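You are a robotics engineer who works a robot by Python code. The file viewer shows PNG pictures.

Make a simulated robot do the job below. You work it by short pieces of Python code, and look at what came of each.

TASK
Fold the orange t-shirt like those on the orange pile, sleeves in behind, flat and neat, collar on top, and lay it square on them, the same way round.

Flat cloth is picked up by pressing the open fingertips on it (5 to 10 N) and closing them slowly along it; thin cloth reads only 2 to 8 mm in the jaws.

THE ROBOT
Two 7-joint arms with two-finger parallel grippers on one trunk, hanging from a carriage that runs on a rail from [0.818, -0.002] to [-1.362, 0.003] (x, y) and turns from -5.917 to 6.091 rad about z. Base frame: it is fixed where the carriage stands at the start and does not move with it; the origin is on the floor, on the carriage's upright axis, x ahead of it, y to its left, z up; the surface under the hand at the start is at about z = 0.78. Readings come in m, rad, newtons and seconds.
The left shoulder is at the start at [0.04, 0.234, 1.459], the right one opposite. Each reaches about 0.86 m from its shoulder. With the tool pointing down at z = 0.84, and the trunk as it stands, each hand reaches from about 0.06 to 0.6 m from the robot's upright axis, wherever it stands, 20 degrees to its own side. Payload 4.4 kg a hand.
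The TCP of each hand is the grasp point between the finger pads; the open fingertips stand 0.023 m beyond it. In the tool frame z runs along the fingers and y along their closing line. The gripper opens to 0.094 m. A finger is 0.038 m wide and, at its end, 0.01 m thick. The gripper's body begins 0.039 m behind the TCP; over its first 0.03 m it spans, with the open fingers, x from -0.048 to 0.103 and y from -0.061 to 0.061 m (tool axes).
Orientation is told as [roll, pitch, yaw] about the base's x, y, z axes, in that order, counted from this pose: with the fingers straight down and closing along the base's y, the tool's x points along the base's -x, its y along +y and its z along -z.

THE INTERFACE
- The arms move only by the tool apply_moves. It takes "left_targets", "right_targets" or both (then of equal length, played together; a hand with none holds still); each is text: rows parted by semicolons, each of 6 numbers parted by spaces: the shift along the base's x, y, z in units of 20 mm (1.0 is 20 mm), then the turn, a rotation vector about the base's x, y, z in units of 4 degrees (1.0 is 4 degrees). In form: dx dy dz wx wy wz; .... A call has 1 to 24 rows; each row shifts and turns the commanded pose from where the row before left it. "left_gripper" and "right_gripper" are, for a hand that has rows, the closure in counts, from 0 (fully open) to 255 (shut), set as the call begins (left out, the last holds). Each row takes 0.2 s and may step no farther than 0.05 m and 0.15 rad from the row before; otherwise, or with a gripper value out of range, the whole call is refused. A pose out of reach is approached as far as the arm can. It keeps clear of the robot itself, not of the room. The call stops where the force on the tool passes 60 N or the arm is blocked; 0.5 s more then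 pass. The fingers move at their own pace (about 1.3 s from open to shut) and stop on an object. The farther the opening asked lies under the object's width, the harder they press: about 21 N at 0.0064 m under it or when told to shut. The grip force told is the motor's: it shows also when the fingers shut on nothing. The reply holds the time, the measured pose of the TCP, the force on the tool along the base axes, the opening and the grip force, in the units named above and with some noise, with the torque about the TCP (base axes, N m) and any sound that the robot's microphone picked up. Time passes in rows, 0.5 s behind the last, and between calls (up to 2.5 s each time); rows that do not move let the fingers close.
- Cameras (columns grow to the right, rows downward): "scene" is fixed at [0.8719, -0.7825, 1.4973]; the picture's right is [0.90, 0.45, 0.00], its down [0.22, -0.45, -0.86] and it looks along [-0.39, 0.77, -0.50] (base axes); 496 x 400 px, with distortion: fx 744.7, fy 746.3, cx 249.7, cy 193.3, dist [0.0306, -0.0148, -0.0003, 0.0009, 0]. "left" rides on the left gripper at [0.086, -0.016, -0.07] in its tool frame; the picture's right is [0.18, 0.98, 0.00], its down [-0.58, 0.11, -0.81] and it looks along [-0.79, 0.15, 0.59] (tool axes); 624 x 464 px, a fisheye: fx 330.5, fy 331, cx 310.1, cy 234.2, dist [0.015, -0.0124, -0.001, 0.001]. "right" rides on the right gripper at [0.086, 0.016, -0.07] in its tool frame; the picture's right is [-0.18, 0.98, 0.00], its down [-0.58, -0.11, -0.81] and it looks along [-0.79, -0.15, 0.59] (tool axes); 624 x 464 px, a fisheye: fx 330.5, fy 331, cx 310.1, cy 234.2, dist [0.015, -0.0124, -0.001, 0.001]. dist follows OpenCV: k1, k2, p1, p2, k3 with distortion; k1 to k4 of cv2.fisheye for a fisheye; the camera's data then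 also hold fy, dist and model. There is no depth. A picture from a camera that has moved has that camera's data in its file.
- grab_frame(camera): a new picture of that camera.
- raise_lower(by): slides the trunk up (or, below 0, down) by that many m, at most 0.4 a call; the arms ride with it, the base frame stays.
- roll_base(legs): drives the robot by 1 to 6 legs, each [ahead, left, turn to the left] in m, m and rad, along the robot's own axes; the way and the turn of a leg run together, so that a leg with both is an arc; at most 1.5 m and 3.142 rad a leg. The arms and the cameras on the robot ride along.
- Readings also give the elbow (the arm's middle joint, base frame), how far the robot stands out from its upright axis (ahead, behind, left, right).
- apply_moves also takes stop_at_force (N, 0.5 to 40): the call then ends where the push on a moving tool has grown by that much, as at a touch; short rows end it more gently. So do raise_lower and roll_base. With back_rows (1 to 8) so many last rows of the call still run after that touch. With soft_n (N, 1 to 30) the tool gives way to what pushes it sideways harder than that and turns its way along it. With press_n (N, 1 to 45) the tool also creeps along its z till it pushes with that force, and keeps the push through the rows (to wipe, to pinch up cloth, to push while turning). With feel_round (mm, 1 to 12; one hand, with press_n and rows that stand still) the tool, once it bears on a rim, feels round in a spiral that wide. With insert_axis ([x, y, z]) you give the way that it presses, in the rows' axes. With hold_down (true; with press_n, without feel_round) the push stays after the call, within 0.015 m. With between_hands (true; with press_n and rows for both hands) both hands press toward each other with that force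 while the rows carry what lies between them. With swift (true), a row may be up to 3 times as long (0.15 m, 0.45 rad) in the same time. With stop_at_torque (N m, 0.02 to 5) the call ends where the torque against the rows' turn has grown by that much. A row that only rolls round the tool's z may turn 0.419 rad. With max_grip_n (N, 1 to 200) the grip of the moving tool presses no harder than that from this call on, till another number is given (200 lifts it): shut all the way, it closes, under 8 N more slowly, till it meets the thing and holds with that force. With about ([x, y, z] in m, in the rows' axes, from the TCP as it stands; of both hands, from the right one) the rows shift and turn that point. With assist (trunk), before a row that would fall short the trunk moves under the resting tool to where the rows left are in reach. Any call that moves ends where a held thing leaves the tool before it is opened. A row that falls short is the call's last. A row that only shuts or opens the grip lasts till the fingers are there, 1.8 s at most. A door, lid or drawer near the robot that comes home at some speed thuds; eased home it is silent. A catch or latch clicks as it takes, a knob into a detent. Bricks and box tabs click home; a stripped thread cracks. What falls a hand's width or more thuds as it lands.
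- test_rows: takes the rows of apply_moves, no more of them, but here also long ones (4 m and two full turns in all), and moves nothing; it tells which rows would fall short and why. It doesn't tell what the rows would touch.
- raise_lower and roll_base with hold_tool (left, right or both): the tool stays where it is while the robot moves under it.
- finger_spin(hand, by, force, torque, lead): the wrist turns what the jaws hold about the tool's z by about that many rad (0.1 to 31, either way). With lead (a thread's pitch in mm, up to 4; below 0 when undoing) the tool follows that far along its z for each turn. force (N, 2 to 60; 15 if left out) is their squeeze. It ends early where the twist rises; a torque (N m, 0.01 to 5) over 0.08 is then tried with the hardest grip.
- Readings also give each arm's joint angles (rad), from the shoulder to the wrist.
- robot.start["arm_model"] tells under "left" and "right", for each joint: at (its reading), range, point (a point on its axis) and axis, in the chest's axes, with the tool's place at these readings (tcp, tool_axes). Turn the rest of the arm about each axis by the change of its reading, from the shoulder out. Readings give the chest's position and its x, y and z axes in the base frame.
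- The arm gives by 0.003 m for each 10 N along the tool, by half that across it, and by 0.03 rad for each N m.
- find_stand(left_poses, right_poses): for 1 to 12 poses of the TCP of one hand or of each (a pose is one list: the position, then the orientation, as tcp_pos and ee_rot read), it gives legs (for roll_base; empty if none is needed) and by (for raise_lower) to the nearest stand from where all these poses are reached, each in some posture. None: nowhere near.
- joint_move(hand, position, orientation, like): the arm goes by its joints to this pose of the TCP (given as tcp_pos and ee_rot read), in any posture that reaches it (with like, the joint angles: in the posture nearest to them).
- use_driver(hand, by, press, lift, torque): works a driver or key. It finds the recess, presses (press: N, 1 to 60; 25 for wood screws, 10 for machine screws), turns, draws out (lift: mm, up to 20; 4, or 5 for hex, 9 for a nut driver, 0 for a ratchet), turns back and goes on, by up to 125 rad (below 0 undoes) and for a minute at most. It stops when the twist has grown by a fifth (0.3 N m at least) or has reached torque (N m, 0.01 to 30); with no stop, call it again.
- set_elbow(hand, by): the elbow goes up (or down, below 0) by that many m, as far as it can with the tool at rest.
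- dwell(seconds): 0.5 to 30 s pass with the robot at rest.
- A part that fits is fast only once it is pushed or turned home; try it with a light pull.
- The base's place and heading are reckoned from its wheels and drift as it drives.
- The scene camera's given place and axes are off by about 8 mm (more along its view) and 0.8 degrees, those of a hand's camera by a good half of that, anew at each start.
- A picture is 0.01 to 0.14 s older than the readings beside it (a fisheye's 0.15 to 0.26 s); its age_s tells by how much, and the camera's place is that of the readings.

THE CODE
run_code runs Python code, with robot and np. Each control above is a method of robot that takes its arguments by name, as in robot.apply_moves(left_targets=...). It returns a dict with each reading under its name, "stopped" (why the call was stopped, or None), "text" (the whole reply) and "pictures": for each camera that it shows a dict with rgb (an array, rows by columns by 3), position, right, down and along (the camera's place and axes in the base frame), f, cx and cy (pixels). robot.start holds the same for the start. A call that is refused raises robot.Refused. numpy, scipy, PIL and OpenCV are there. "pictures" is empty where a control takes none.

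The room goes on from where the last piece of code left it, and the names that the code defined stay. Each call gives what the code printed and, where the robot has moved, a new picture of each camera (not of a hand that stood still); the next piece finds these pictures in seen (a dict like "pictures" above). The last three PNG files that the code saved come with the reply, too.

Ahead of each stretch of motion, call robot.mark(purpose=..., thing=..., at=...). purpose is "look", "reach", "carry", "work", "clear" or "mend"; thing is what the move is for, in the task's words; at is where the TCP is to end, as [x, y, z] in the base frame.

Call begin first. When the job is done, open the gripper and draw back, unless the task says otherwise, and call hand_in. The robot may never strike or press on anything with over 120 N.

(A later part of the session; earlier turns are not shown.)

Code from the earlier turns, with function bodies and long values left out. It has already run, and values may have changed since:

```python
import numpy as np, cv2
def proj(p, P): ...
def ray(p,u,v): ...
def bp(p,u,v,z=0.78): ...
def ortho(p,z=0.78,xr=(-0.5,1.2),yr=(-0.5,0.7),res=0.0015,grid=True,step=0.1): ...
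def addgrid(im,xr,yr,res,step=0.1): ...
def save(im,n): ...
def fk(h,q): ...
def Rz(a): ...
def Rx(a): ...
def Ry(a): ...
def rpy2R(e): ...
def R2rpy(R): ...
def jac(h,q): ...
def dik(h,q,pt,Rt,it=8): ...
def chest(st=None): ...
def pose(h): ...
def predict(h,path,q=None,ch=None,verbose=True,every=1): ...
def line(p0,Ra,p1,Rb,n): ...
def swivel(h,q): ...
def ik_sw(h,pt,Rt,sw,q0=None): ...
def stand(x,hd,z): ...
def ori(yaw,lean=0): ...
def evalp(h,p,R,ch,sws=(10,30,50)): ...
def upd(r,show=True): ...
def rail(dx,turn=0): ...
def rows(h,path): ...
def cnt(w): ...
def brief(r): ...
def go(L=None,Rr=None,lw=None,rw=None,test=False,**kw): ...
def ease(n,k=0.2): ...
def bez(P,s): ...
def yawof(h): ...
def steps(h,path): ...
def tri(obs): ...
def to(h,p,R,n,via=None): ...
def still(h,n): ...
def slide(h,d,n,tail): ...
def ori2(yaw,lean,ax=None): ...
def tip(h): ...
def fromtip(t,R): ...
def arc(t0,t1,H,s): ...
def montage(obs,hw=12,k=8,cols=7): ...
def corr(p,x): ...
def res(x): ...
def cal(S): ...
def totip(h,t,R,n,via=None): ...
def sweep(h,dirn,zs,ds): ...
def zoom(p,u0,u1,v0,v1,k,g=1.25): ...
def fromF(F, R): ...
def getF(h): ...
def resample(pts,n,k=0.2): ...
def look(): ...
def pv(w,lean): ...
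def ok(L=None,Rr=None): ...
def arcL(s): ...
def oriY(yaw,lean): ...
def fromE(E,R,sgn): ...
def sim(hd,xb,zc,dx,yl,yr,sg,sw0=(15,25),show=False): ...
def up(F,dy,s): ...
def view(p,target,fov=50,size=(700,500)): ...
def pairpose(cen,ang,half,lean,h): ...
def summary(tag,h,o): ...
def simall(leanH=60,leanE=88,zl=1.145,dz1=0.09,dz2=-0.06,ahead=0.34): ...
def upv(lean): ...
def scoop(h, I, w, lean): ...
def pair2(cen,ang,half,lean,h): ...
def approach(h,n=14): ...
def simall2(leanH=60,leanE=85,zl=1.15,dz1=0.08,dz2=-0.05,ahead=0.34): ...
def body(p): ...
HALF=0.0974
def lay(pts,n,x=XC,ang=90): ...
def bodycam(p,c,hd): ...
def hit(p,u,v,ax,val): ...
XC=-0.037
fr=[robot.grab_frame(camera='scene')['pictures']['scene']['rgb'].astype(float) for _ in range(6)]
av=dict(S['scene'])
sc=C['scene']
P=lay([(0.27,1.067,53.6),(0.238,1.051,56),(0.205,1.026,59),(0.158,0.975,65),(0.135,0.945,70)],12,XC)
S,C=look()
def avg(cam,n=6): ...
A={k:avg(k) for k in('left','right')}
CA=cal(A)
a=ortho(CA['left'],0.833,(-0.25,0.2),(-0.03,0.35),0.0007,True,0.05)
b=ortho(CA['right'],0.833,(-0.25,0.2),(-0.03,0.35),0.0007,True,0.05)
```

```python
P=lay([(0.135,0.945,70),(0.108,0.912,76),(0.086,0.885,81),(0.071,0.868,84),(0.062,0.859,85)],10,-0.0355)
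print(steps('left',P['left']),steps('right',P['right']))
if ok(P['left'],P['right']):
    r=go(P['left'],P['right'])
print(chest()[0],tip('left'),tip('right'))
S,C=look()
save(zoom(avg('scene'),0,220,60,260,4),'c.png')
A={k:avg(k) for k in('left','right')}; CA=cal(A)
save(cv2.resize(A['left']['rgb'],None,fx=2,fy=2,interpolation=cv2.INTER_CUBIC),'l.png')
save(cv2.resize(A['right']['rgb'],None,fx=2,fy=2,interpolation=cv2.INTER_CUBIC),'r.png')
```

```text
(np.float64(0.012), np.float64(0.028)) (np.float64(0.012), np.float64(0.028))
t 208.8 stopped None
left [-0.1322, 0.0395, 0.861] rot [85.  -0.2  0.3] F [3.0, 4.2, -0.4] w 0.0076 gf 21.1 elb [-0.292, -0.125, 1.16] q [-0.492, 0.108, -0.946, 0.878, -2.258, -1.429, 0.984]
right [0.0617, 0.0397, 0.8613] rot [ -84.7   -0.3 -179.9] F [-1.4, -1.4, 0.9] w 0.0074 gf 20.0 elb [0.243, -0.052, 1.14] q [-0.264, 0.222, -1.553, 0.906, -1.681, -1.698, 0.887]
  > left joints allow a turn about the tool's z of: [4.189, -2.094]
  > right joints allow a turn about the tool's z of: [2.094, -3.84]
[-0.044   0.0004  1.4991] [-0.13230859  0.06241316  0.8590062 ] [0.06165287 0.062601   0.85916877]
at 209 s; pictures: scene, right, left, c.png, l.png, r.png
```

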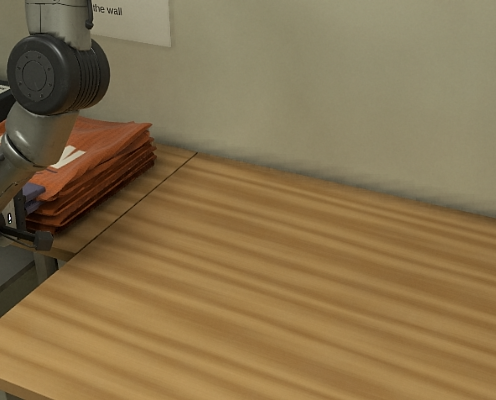

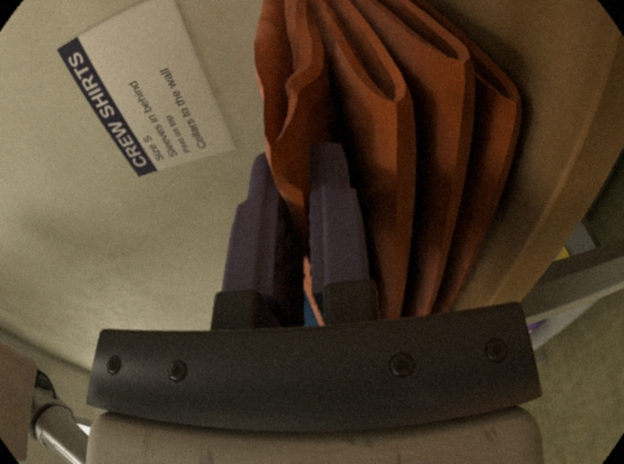

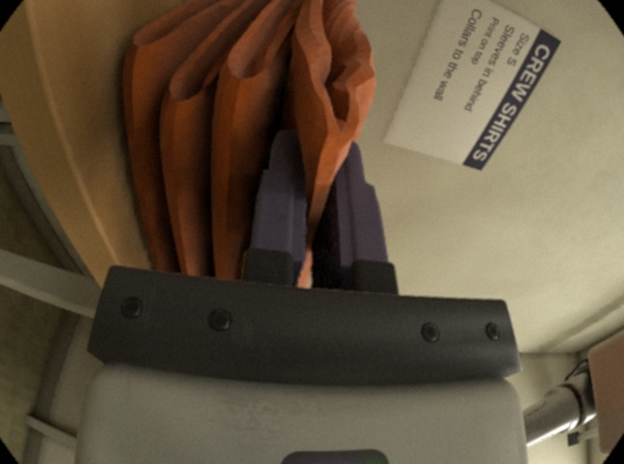

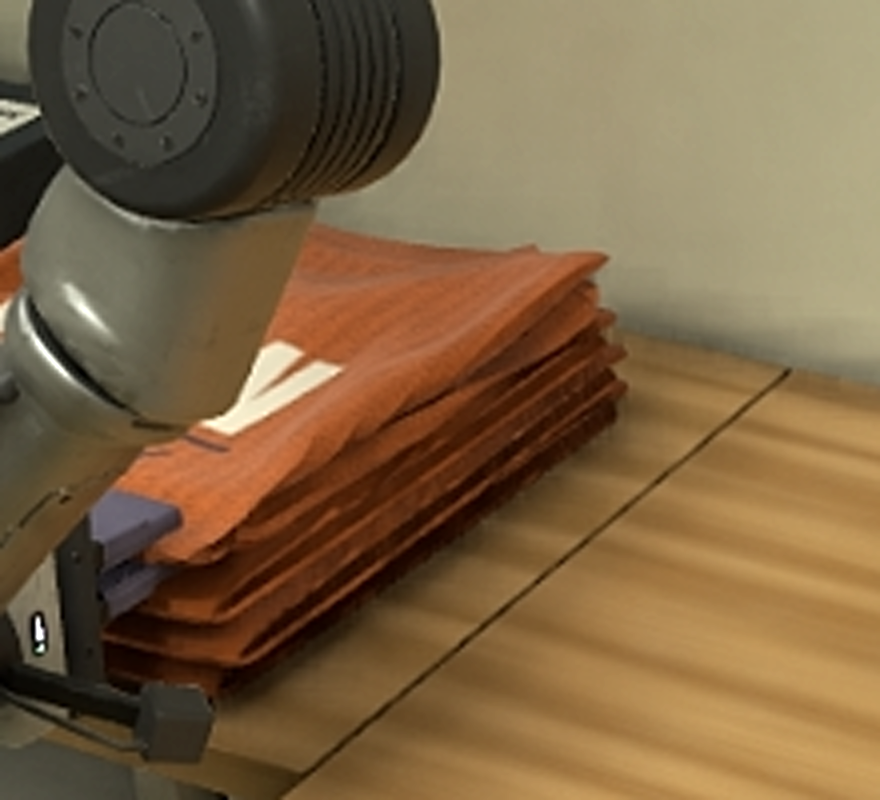

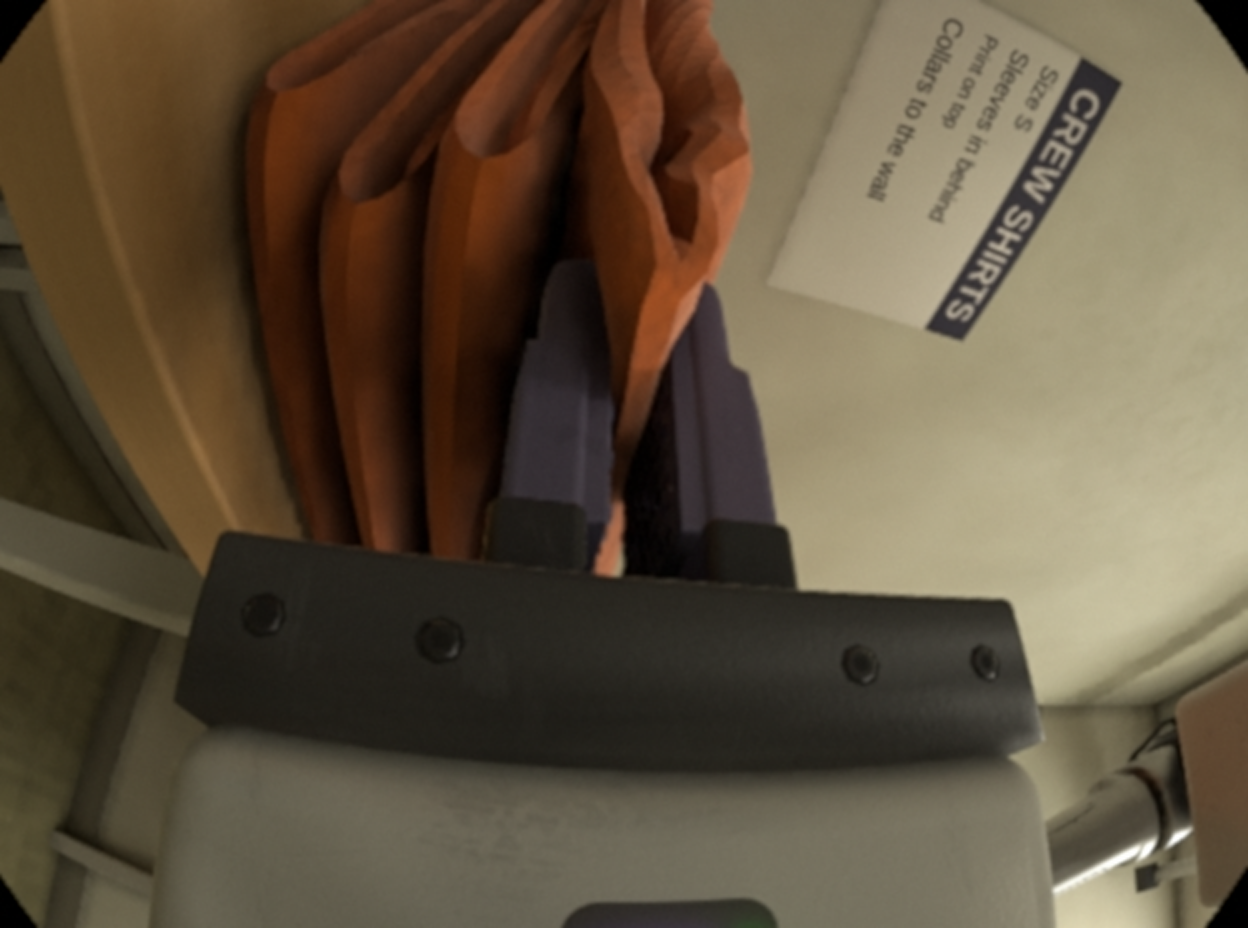

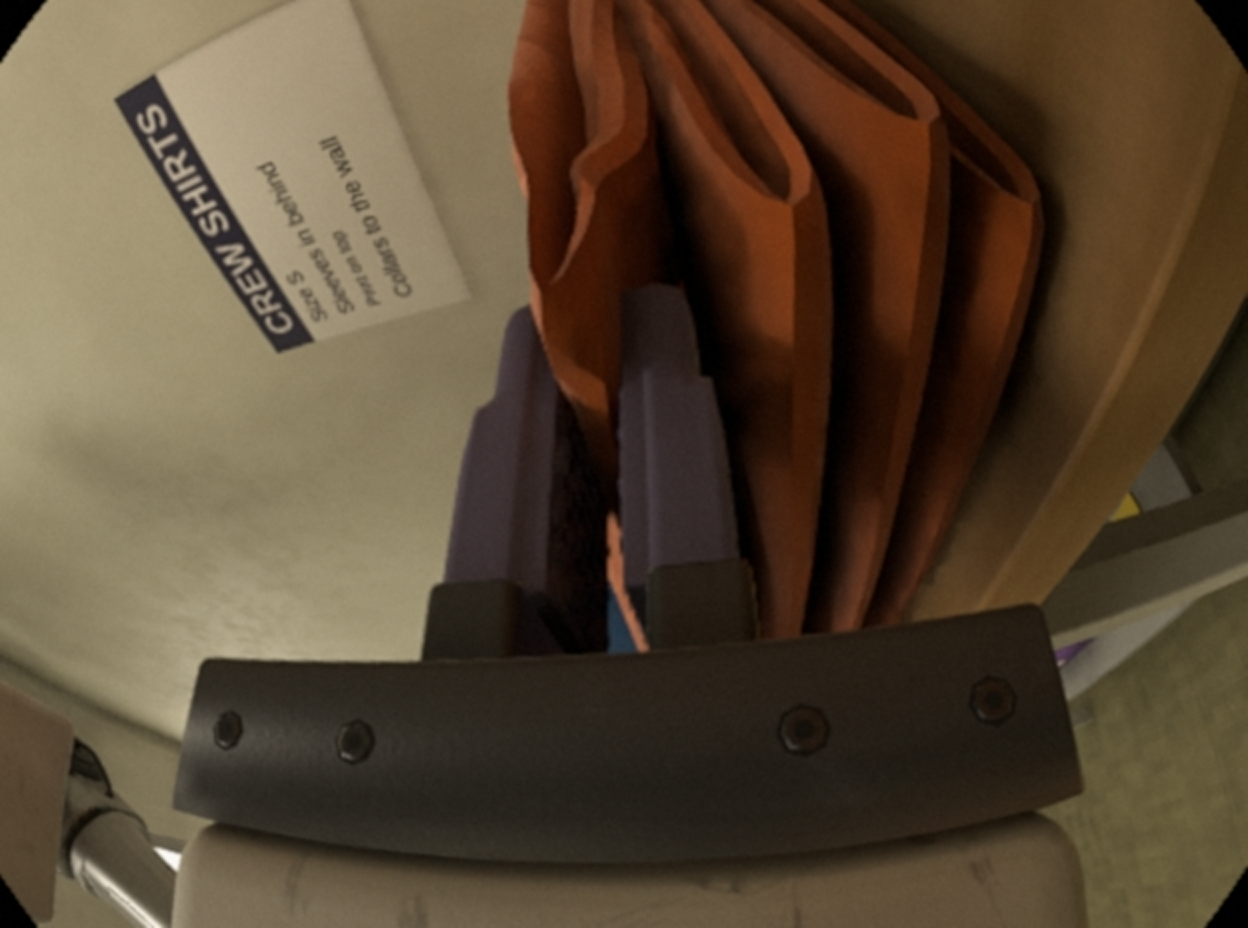

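```python
sc=dict(C['scene']); sc['position']=sc['position']+[0.008,-0.005,0]
print('pile top R',tri([(CA['right'],400,99),(sc,54,215)]))
print('pile 2 R',tri([(CA['right'],466,58),(sc,60,226)]))
print('shirt R',tri([(CA['right'],272,144),(sc,50,201)]))
for nm,u,v,z in [('pile top L',236,72,0.831),('pile2 L',175,96,0.812),('pile3 L',136,42,0.79)]:
    print(nm,bp(CA['left'],u,v,z).round(4))
for x in(-0.165,-0.172,-0.18): print('shirt L',hit(CA['left'],342,140,0,x),hit(CA['left'],335,128,0,x))
print('shirt R shoulder',[bp(sc,152,124.5,z).round(3) for z in(0.85,0.855,0.86,0.865)],'pile',bp(sc,153.5,138,0.828).round(3))
print('shirt R neck',[bp(sc,133,121.5,z).round(3) for z in(0.84,0.85,0.855,0.86)],'pile',bp(sc,138.7,131.3,0.826).round(3))
save(zoom(avg('scene'),90,180,105,175,11),'a.png')
save(zoom(avg('scene'),10,110,155,245,10),'b.png')
```

```text
pile top R (array([0.0987, 0.0524, 0.8242]), [array([ 1.2, -3.6]), array([-0.6, -0.3])])
pile 2 R (array([0.1081, 0.054 , 0.8032]), [array([ 0.5, -0.3]), array([-0.1, -0.1])])
shirt R (array([0.1046, 0.0384, 0.8606]), [array([ -0.6, -13.6]), array([-2.1, -0.1])])
pile top L [-0.1741  0.0526  0.831 ]
pile2 L [-0.1639  0.0515  0.812 ]
pile3 L [-0.1747  0.068   0.79  ]
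shirt L [-0.165  0.042  0.864] [-0.165  0.047  0.862]
shirt L [-0.172  0.032  0.863] [-0.172  0.036  0.861]
shirt L [-0.18   0.02   0.861] [-0.18   0.024  0.859]
shirt R shoulder [array([0.084, 0.392, 0.85 ]), array([0.09 , 0.383, 0.855]), array([0.096, 0.374, 0.86 ]), array([0.102, 0.365, 0.865])] pile [0.095 0.377 0.828]
shirt R neck [array([0.028, 0.405, 0.84 ]), array([0.04 , 0.387, 0.85 ]), array([0.047, 0.378, 0.855]), array([0.053, 0.369, 0.86 ])] pile [0.048 0.394 0.826]
at 209 s; pictures: a.png, b.png
```

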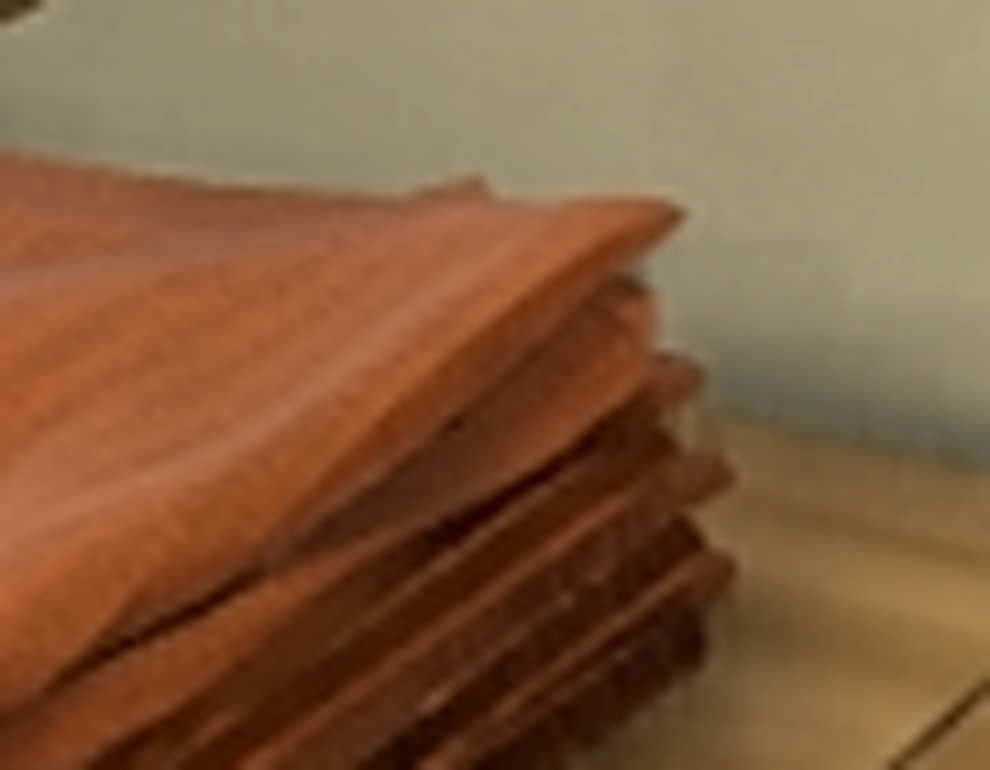

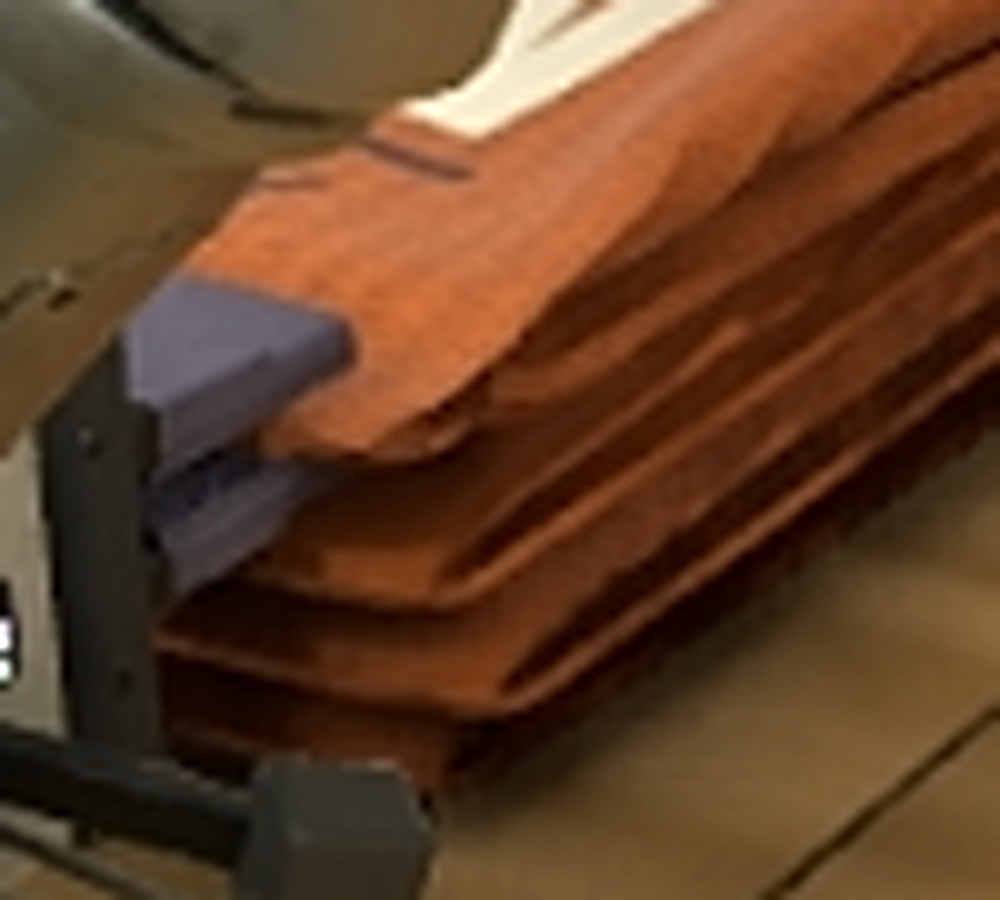

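```python
def relpath():
    key=[(0.0625,0.859,85,HALF)]*3+[(0.058,0.858,85,HALF),(0.048,0.857,85,HALF),(0.034,0.857,85,HALF),(0.018,0.859,85,HALF),(0.003,0.868,84,HALF+0.002),(-0.006,0.886,81,HALF+0.008),(-0.008,0.912,76,HALF+0.016),(-0.002,0.942,70,HALF+0.026),(0.01,0.972,63,HALF+0.037),(0.025,1.0,56,HALF+0.048),(0.042,1.024,49,HALF+0.058),(0.058,1.042,43,HALF+0.066),(0.07,1.054,38,HALF+0.071),(0.076,1.06,35,HALF+0.073)]
    return {h:[pair2([-0.0353,y,z],90,hf,ln,h) for y,z,ln,hf in key] for h in('left','right')}
P=relpath()
for h in('left','right'):
    o=predict(h,P[h],verbose=True,every=4); summary('rel',h,o); print(steps(h,P[h]))
print(ok(P['left'],P['right']))
```

```text
l 0 [-0.133  0.04   0.861] elb [-0.293 -0.124  1.16 ] wr [-0.133 -0.122  0.875] q [-0.49  0.11 -0.95  0.88 -2.26 -1.43  0.98] err 0.000
l 4 [-0.133  0.025  0.859] elb [-0.288 -0.127  1.161] wr [-0.133 -0.136  0.873] q [-0.5   0.1  -0.95  0.83 -2.27 -1.46  1.  ] err 0.000
l 8 [-0.141 -0.029  0.89 ] elb [-0.317 -0.173  1.19 ] wr [-0.141 -0.189  0.915] q [-0.64  0.18 -0.96  1.02 -2.26 -1.43  0.92] err 0.000
l 12 [-0.181  0.006  1.013] elb [-0.41  -0.253  1.3  ] wr [-0.181 -0.128  1.103] q [-1.03  0.43 -0.74  1.97 -1.76 -0.84  0.26] err 0.000
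l 16 [-0.206  0.063  1.079] elb [-0.421 -0.255  1.311] wr [-0.206 -0.03   1.212] q [-1.07  0.45 -0.6   2.44 -0.84 -0.93 -0.63] err 0.000
rel left err 0.000 elb x -0.42..-0.28 y -0.27..-0.12 qmin [-1.13  0.08 -0.97  0.77 -2.28 -1.53 -0.63] qmax [-0.49  0.45 -0.59  2.44 -0.84 -0.74  1.03] jump 0.31
(np.float64(0.037), np.float64(0.122))
r 0 [0.062 0.04  0.861] elb [ 0.242 -0.052  1.139] wr [ 0.062 -0.122  0.875] q [-0.26  0.22 -1.55  0.9  -1.68 -1.7   0.89] err 0.000
r 4 [0.062 0.025 0.859] elb [ 0.234 -0.059  1.14 ] wr [ 0.062 -0.136  0.873] q [-0.28  0.2  -1.56  0.85 -1.69 -1.72  0.91] err 0.000
r 8 [ 0.07  -0.029  0.89 ] elb [ 0.267 -0.089  1.156] wr [ 0.07  -0.189  0.915] q [-0.37  0.29 -1.58  1.03 -1.7  -1.75  0.81] err 0.000
r 12 [0.11  0.006 1.013] elb [ 0.411 -0.076  1.22 ] wr [ 0.11  -0.128  1.103] q [-0.42  0.71 -1.56  1.98 -1.39 -1.52  0.3 ] err 0.000
r 16 [0.135 0.063 1.079] elb [ 0.46  -0.04   1.251] wr [ 0.135 -0.03   1.212] q [-0.35  0.88 -1.45  2.44 -0.87 -1.52 -0.03] err 0.000
rel right err 0.000 elb x 0.22..0.46 y -0.09..-0.04 qmin [-0.42  0.17 -1.59  0.79 -1.71 -1.78 -0.03] qmax [-0.26  0.88 -1.45  2.44 -0.87 -1.49  0.94] jump 0.25
(np.float64(0.037), np.float64(0.122))
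True
at 209 s; pictures: scene
```

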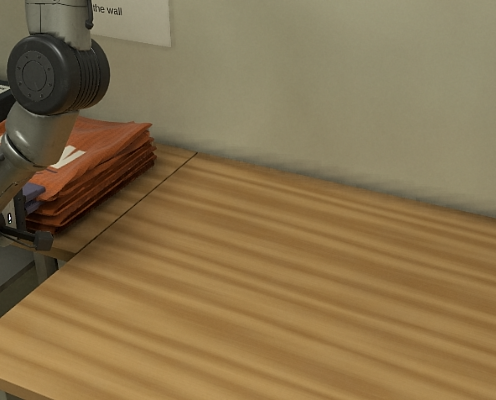

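```python
robot.mark(purpose="clear",thing="folded orange t-shirt",at=[-0.035,-0.02,0.87])
r=go(P['left'][:8],P['right'][:8],lw=0.024,rw=0.024)
print(tip('left'),tip('right'))
S,C=look()
save(zoom(avg('scene'),0,220,60,260,4),'c.png')
```

```text
t 211.5 stopped None
left [-0.1353, -0.0199, 0.8703] rot [84.   0.1  0.1] F [1.0, 4.3, 1.1] w 0.0216 gf 0.1 elb [-0.291, -0.149, 1.173] q [-0.564, 0.11, -0.979, 0.838, -2.271, -1.517, 0.998]
right [0.0643, -0.0201, 0.8708] rot [ -84.5    0.4 -179.9] F [-0.5, -2.0, 2.1] w 0.0244 gf 0.0 elb [0.234, -0.084, 1.148] q [-0.349, 0.197, -1.571, 0.843, -1.714, -1.78, 0.904]
  > left joints allow a turn about the tool's z of: [4.189, -2.094]
  > right joints allow a turn about the tool's z of: [2.094, -3.84]
[-0.13535056  0.00297376  0.8678941 ] [0.06427894 0.00279454 0.86860011]
at 211 s; pictures: scene, right, left, c.png
```

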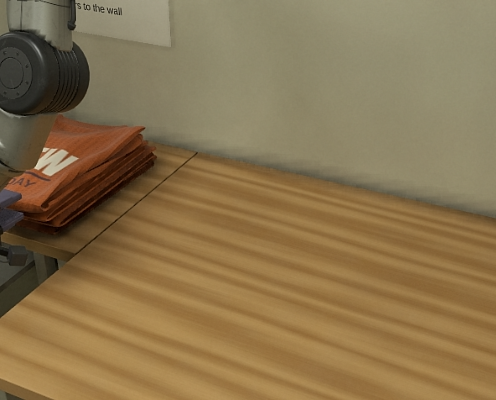

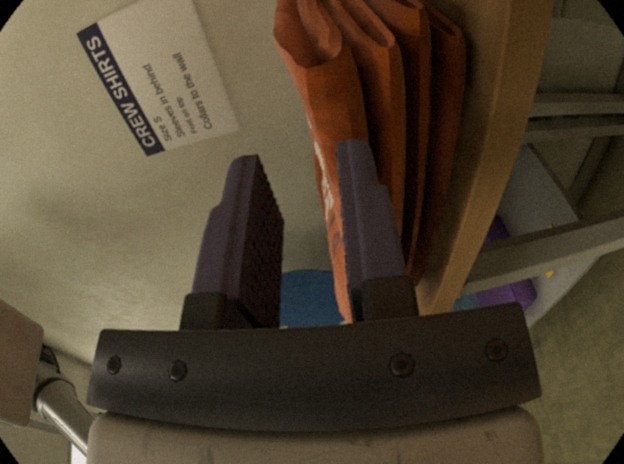

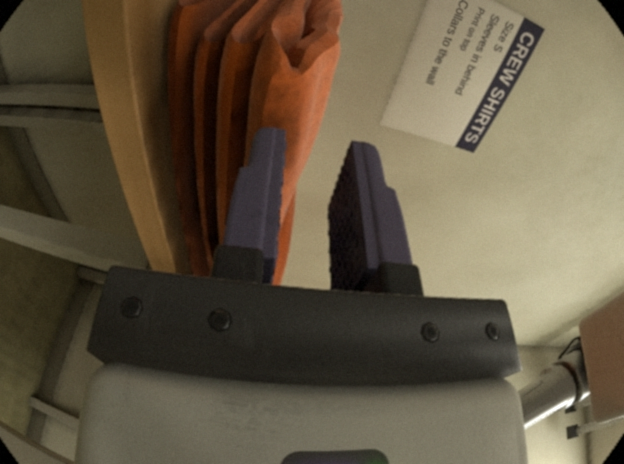

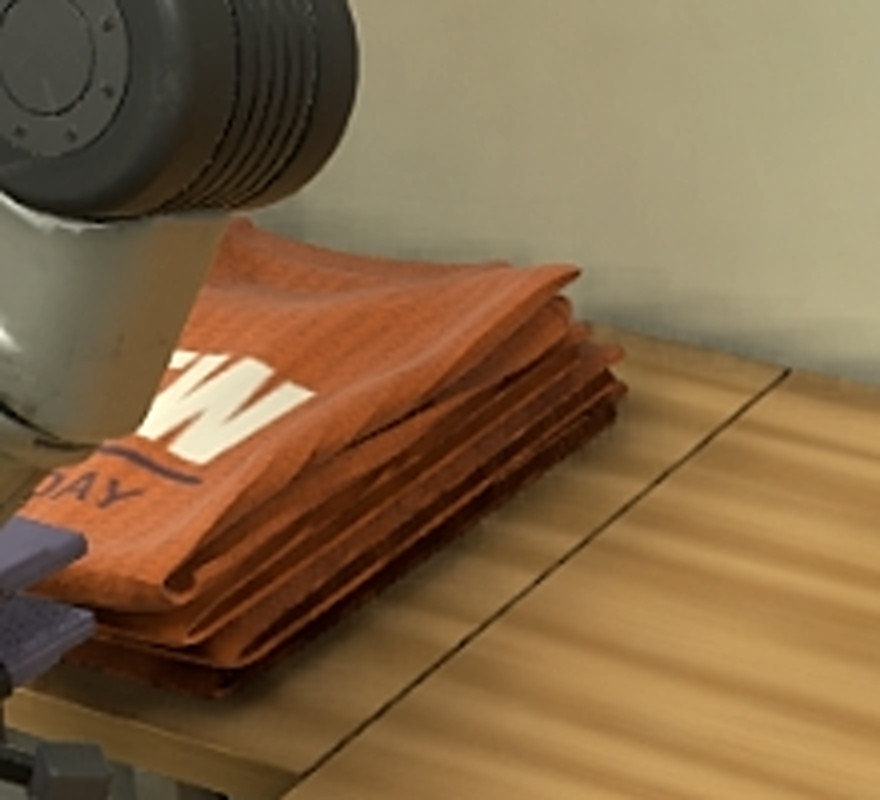

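```python
A={k:avg(k) for k in('left','right','scene')}; CA=cal(A)
save(zoom(A['left'],140,380,0,290,4,1.5),'l.png')
save(zoom(A['right'],250,500,0,320,4,1.5),'r.png')
save(np.hstack([zoom(A['scene'],0,90,170,250,8,1.5),zoom(A['scene'],100,170,105,185,8,1.5)]),'a.png')
sc=dict(CA['scene']); sc['position']=sc['position']+[0.008,-0.005,0]
print(CA['left']['position'],CA['right']['position'])
```

```text
[-0.22170927 -0.0926164   0.86243248] [ 0.15227705 -0.08838279  0.85977284]
at 211 s; pictures: l.png, r.png, a.png
```

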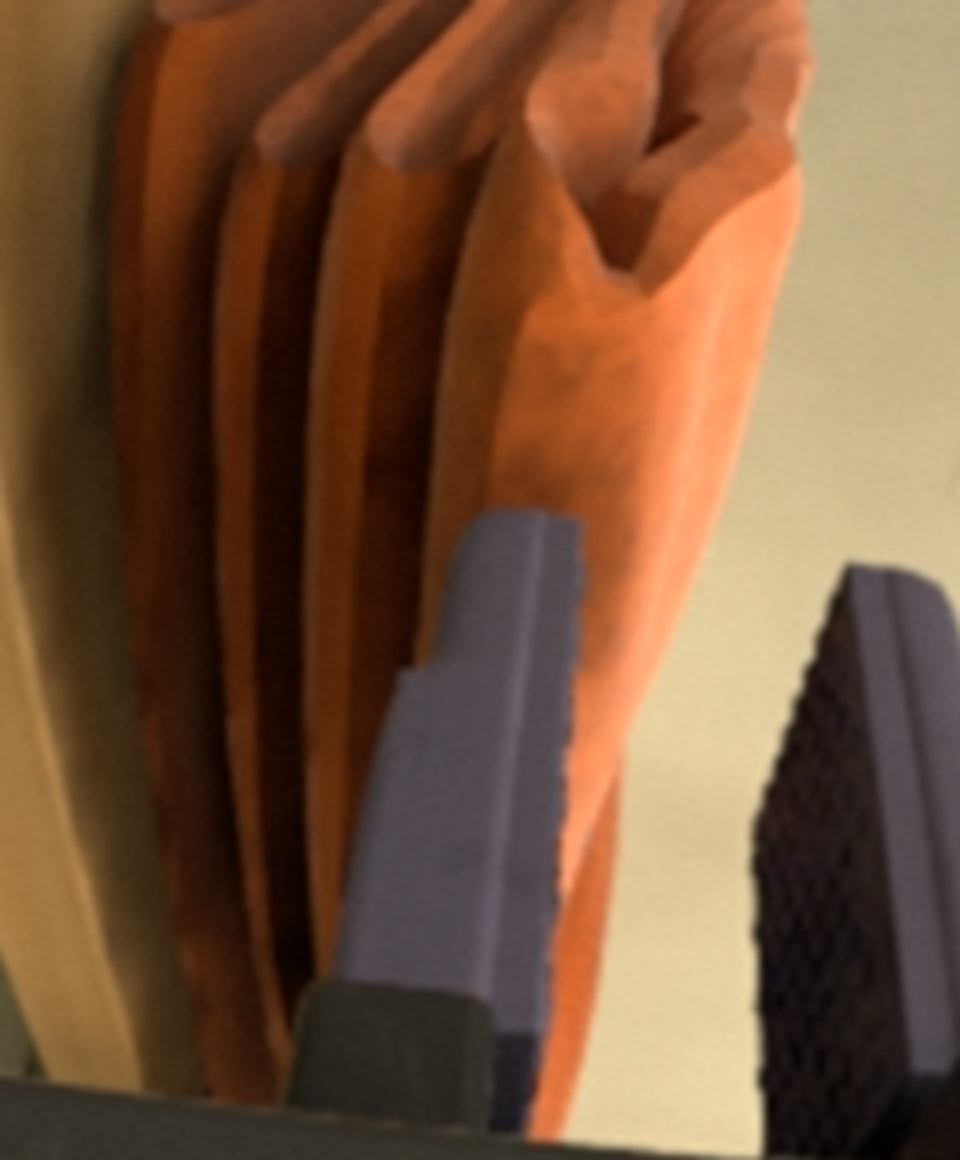

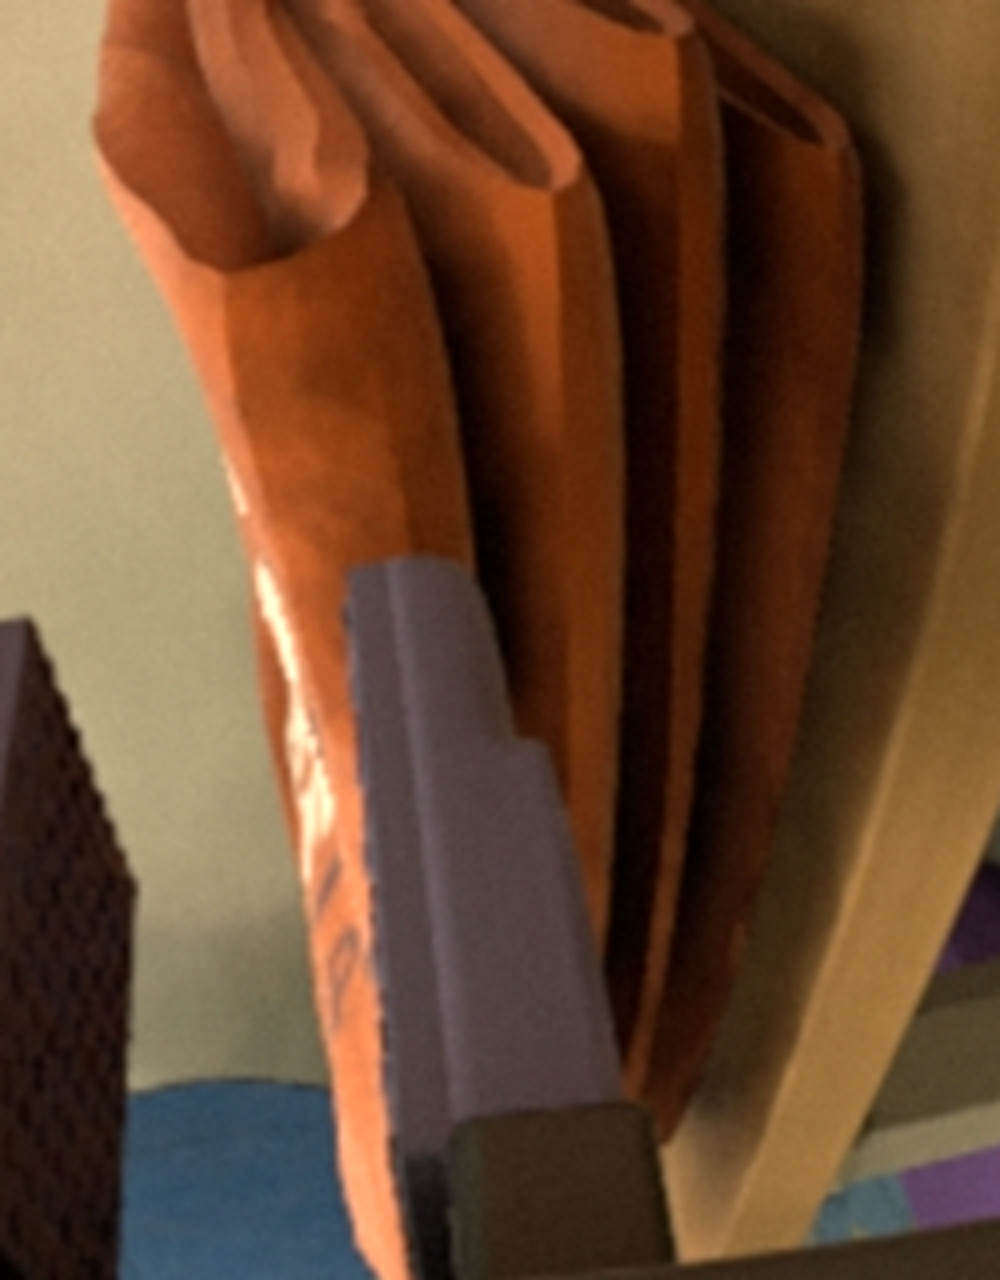

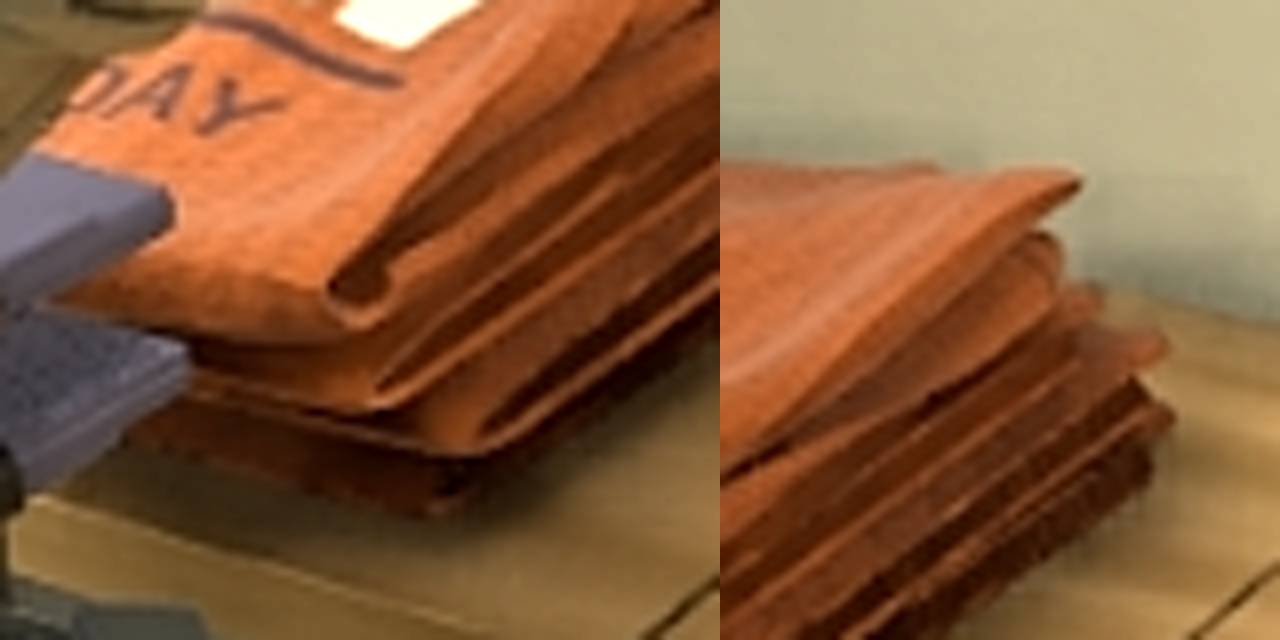

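```python
R_=CA['right']; L_=CA['left']
for nm,a,b in [('ours',(307,67.5),(41.3,206.6)),('top',(388.8,47),(46.9,219)),('2nd',(420,8.8),(59.8,225)),('3rd',(457.5,36.8),(55.6,231))]:
    print(nm,'R',tri([(R_,*a),(sc,*b)]))
for nm,a,zs in [('top',(236,41),(0.824,0.827,0.83)),('2nd',(207.5,40),(0.805,0.808,0.811)),('3rd',(181,5.5),(0.786,0.79))]:
    print(nm,'L',[bp(L_,*a,z).round(4) for z in zs])
print('ours L',[hit(L_,300,72.5,0,x) for x in(-0.16,-0.165,-0.17,-0.175)])
print('top L',[hit(L_,236,41,0,x) for x in(-0.165,-0.17,-0.175)])
print('top sh',bp(sc,147.5,141,0.828).round(3),'was',bp(sc,153.5,138,0.828).round(3))
print('ours sh',bp(sc,145.2,127.7,0.857).round(3),'was',bp(sc,152,124.5,0.857).round(3))
# front edge lines: pile top bottom/top edges along the row
for v in (100,150,200,250):
    print(v,[ (u,hit(R_,u,v,1,0.028)) for u in (400,)])
```

```text
ours R (array([0.1026, 0.0221, 0.8584]), [array([ 0.8, -2.4]), array([-0.5, -0.3])])
top R (array([0.099 , 0.0352, 0.8253]), [array([-0.1,  0. ]), array([-0., -0.])])
2nd R (array([0.1084, 0.0538, 0.8049]), [array([-0.7,  0.4]), array([0.1, 0.2])])
3rd R (array([0.0901, 0.0611, 0.7825]), [array([-1.6,  0.8]), array([0.2, 0.5])])
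top L [array([-0.1637,  0.0511,  0.824 ]), array([-0.1682,  0.0399,  0.827 ]), array([-0.1728,  0.0287,  0.83  ])]
2nd L [array([-0.1567,  0.0655,  0.805 ]), array([-0.1601,  0.0572,  0.808 ]), array([-0.1635,  0.049 ,  0.811 ])]
3rd L [array([-0.1722,  0.0746,  0.786 ]), array([-0.1748,  0.0659,  0.79  ])]
ours L [array([-0.16 ,  0.036,  0.856]), array([-0.165,  0.026,  0.857]), array([-0.17 ,  0.015,  0.857]), array([-0.175,  0.005,  0.858])]
top L [array([-0.165,  0.048,  0.825]), array([-0.17 ,  0.036,  0.828]), array([-0.175,  0.023,  0.831])]
top sh [0.092 0.36  0.828] was [0.095 0.377 0.828]
ours sh [0.089 0.36  0.857] was [0.093 0.379 0.857]
100 [(400, array([0.077, 0.028, 0.823]))]
150 [(400, array([0.05 , 0.028, 0.823]))]
200 [(400, array([0.014, 0.028, 0.822]))]
250 [(400, array([-0.038,  0.028,  0.82 ]))]
at 211 s; pictures: none, as the robot has not moved
```

```python
robot.mark(purpose="mend",thing="top shirt of the orange pile",at=[-0.035,0.028,0.871])
H2=HALF+0.002
ys=[0.003,0.003,0.003,0.004,0.007,0.012,0.018,0.024,0.029,0.034,0.039,0.043,0.047,0.05]
P={h:[pair2([-0.0353,y,0.869],90,H2,84,h) for y in ys] for h in('left','right')}
if ok(P['left'],P['right']):
    r=go(P['left'],P['right'],lw=0.075,rw=0.075,stop_at_force=10)
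print(tip('left'),tip('right'))
S,C=look()
A={k:avg(k) for k in('left','right','scene')}; CA=cal(A)
save(zoom(A['left'],100,440,0,290,3,1.5),'l.png')
save(zoom(A['right'],200,560,0,320,3,1.5),'r.png')
save(np.hstack([zoom(A['scene'],0,90,170,250,8,1.5),zoom(A['scene'],100,170,105,185,8,1.5)]),'a.png')
```

```text
t 215.2 stopped None
left [-0.1341, 0.0262, 0.8714] rot [84.   0.   0.1] F [3.7, 0.7, 1.8] w 0.075 gf 0.0 elb [-0.303, -0.14, 1.168] q [-0.539, 0.138, -0.941, 0.956, -2.262, -1.403, 0.949]
right [0.0639, 0.0266, 0.8713] rot [-83.8  -0.1 179.7] F [-2.6, -4.4, 2.8] w 0.0748 gf 0.1 elb [0.254, -0.061, 1.144] q [-0.291, 0.251, -1.548, 0.976, -1.689, -1.702, 0.846]
  > left joints allow a turn about the tool's z of: [4.189, -2.094]
  > right joints allow a turn about the tool's z of: [2.094, -3.84]
[-0.13414575  0.04907377  0.86899409] [0.06402293 0.04946617 0.86882549]
at 215 s; pictures: scene, right, left, l.png, r.png, a.png
```

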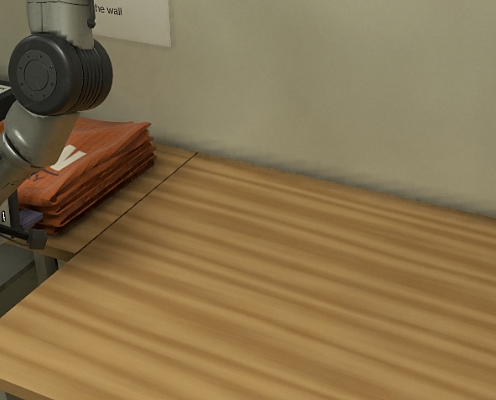

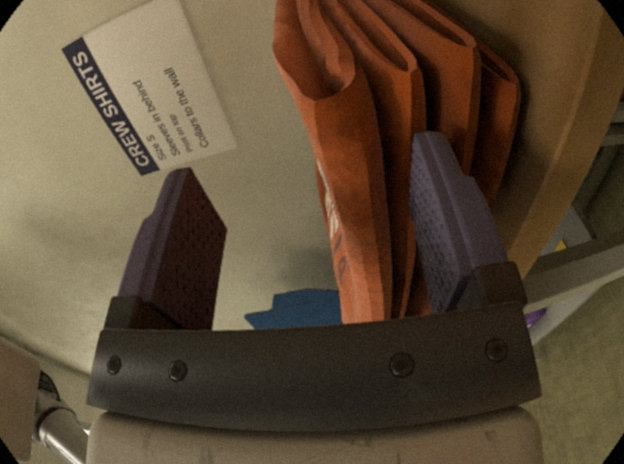

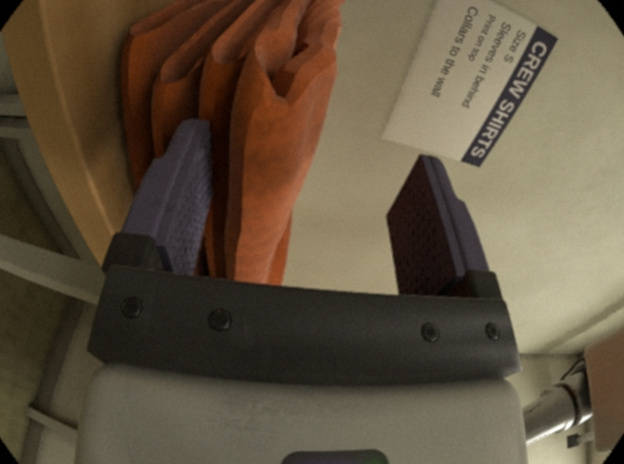

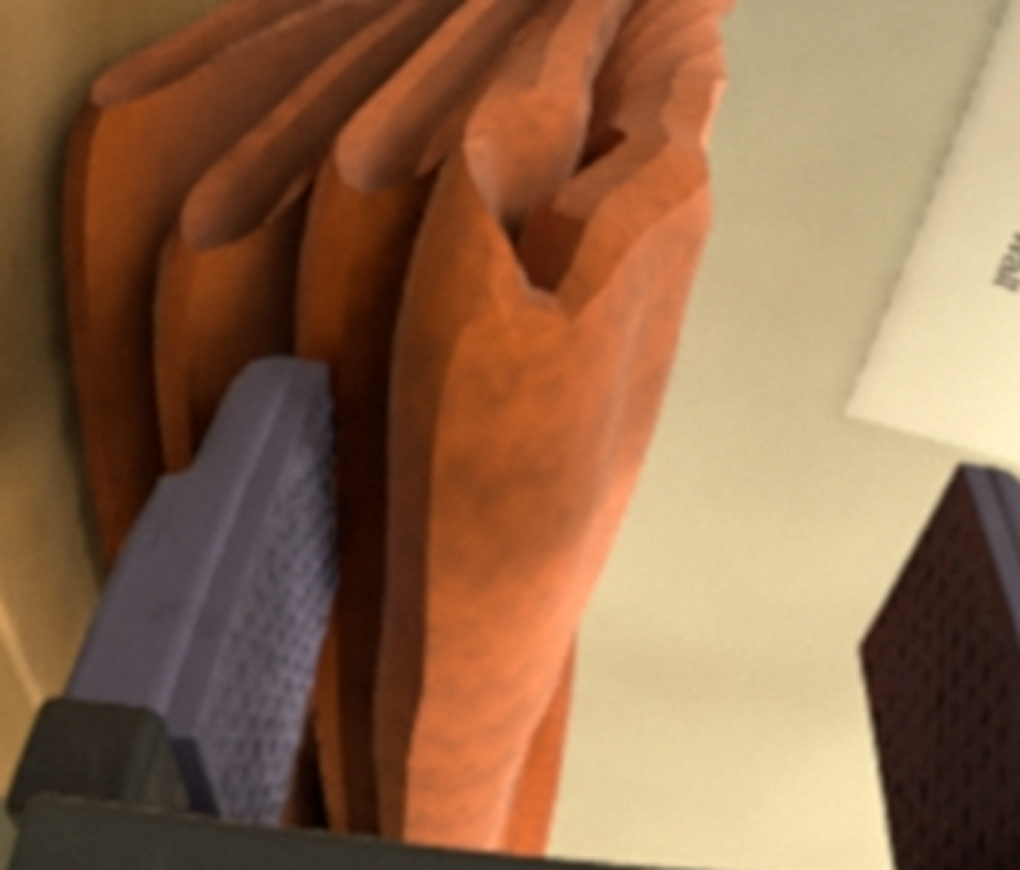

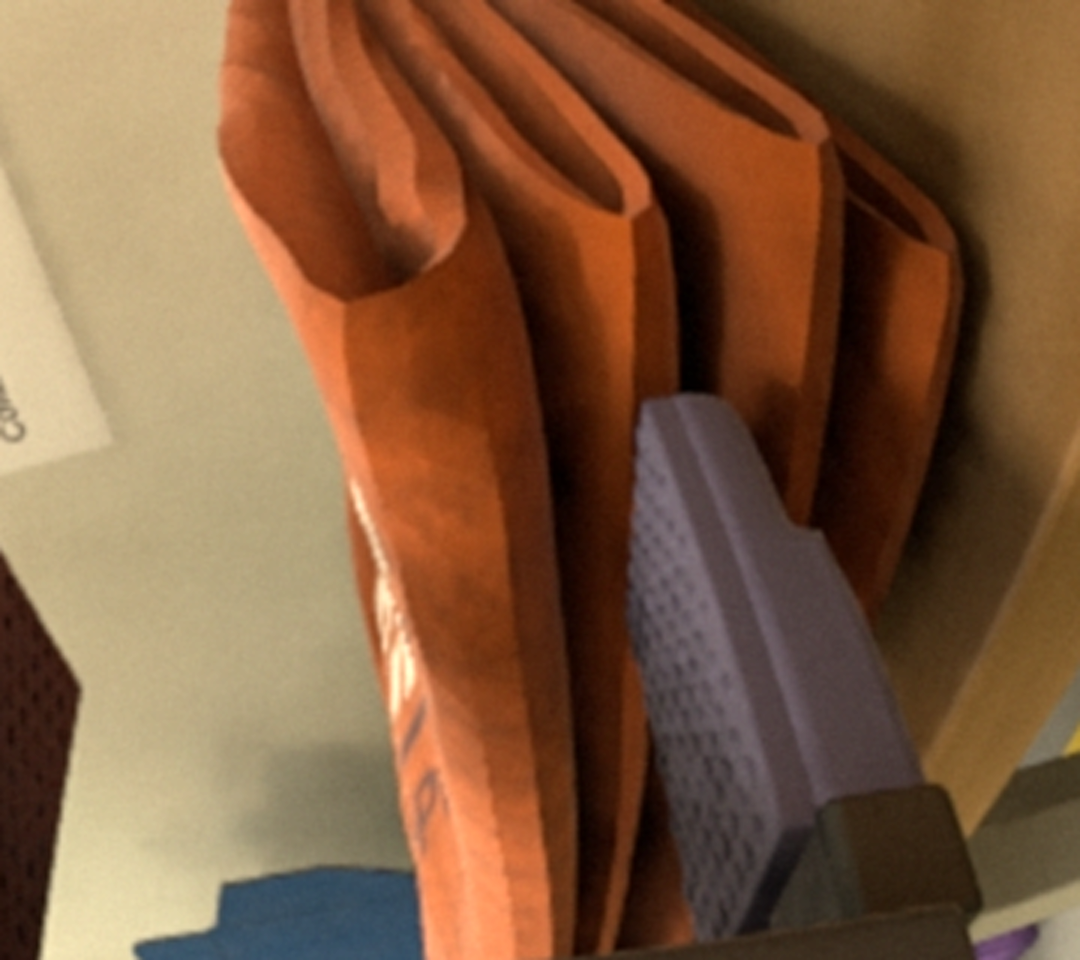

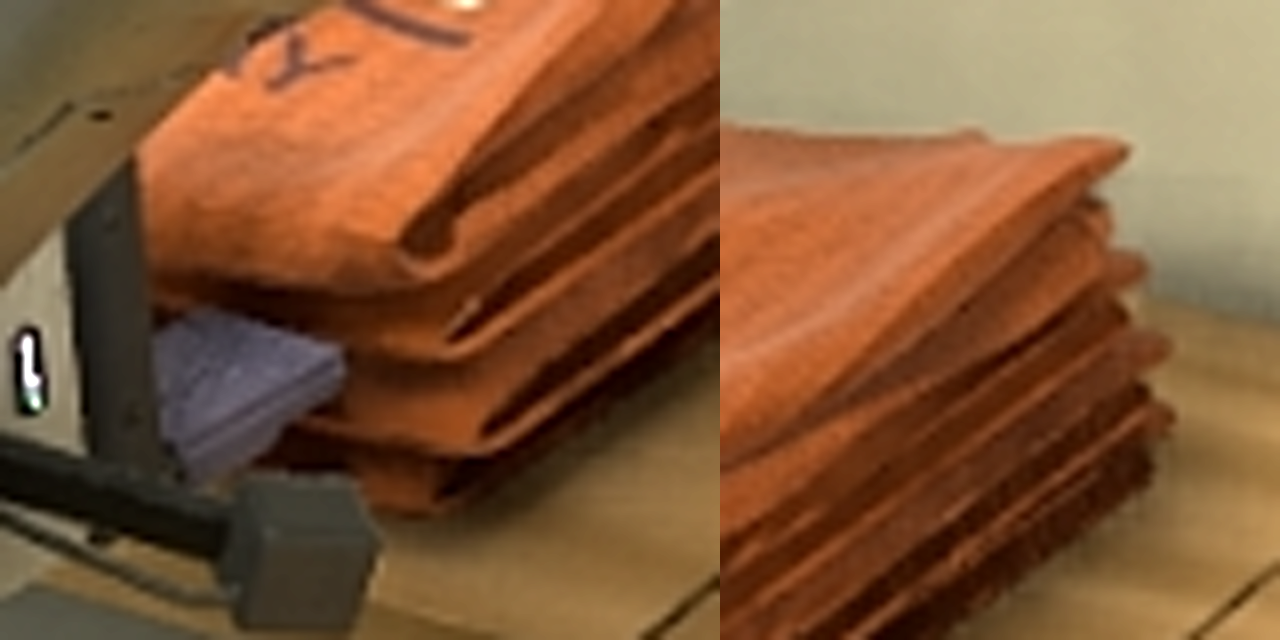

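```python
R_=CA['right']; L_=CA['left']
for nm,a,b in [('ours',(200+346/3,303/3),(397/8,170+243/8)),('top',(200+632/3,215/3),(447/8,170+343/8)),('2nd',(200+818/3,142/3),(478/8,170+440/8)),('3rd',(200+945/3,252/3),(445/8,170+490/8))]:
    print(nm,'R',tri([(R_,*a),(sc,*b)]))
print('top L',[bp(L_,100+350/3,185/3,z).round(4) for z in (0.824,0.827,0.83)],'2nd L',bp(L_,100+195/3,243/3,0.808).round(4))
print('ours L',[hit(L_,100+560/3,312/3,0,x) for x in(-0.16,-0.165,-0.17,-0.175)])
print('top sh',bp(sc,100+(1145-720)/8,105+265/8,0.828).round(3),'was',bp(sc,153.5,138,0.828).round(3))
print('ours sh',bp(sc,100+(1128-720)/8,105+148/8,0.857).round(3))
```

```text
ours R (array([0.1018, 0.0443, 0.8582]), [array([ 0.6, -2.9]), array([-0.5, -0.2])])
top R (array([0.0966, 0.0611, 0.8228]), [array([ 0.4, -0.6]), array([-0.1, -0.1])])
2nd R (array([0.1059, 0.0564, 0.8021]), [array([-2.1,  0.7]), array([0.1, 0.4])])
3rd R (array([0.085 , 0.0649, 0.7763]), [array([-5.9, -1.1]), array([-0.3,  1.4])])
top L [array([-0.1618,  0.0733,  0.824 ]), array([-0.1663,  0.0642,  0.827 ]), array([-0.1707,  0.0551,  0.83  ])] 2nd L [-0.1586  0.0586  0.808 ]
ours L [array([-0.16 ,  0.053,  0.856]), array([-0.165,  0.044,  0.857]), array([-0.17 ,  0.036,  0.857]), array([-0.175,  0.028,  0.858])]
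top sh [0.095 0.376 0.828] was [0.095 0.377 0.828]
ours sh [0.088 0.382 0.857]
at 215 s; pictures: none, as the robot has not moved
```

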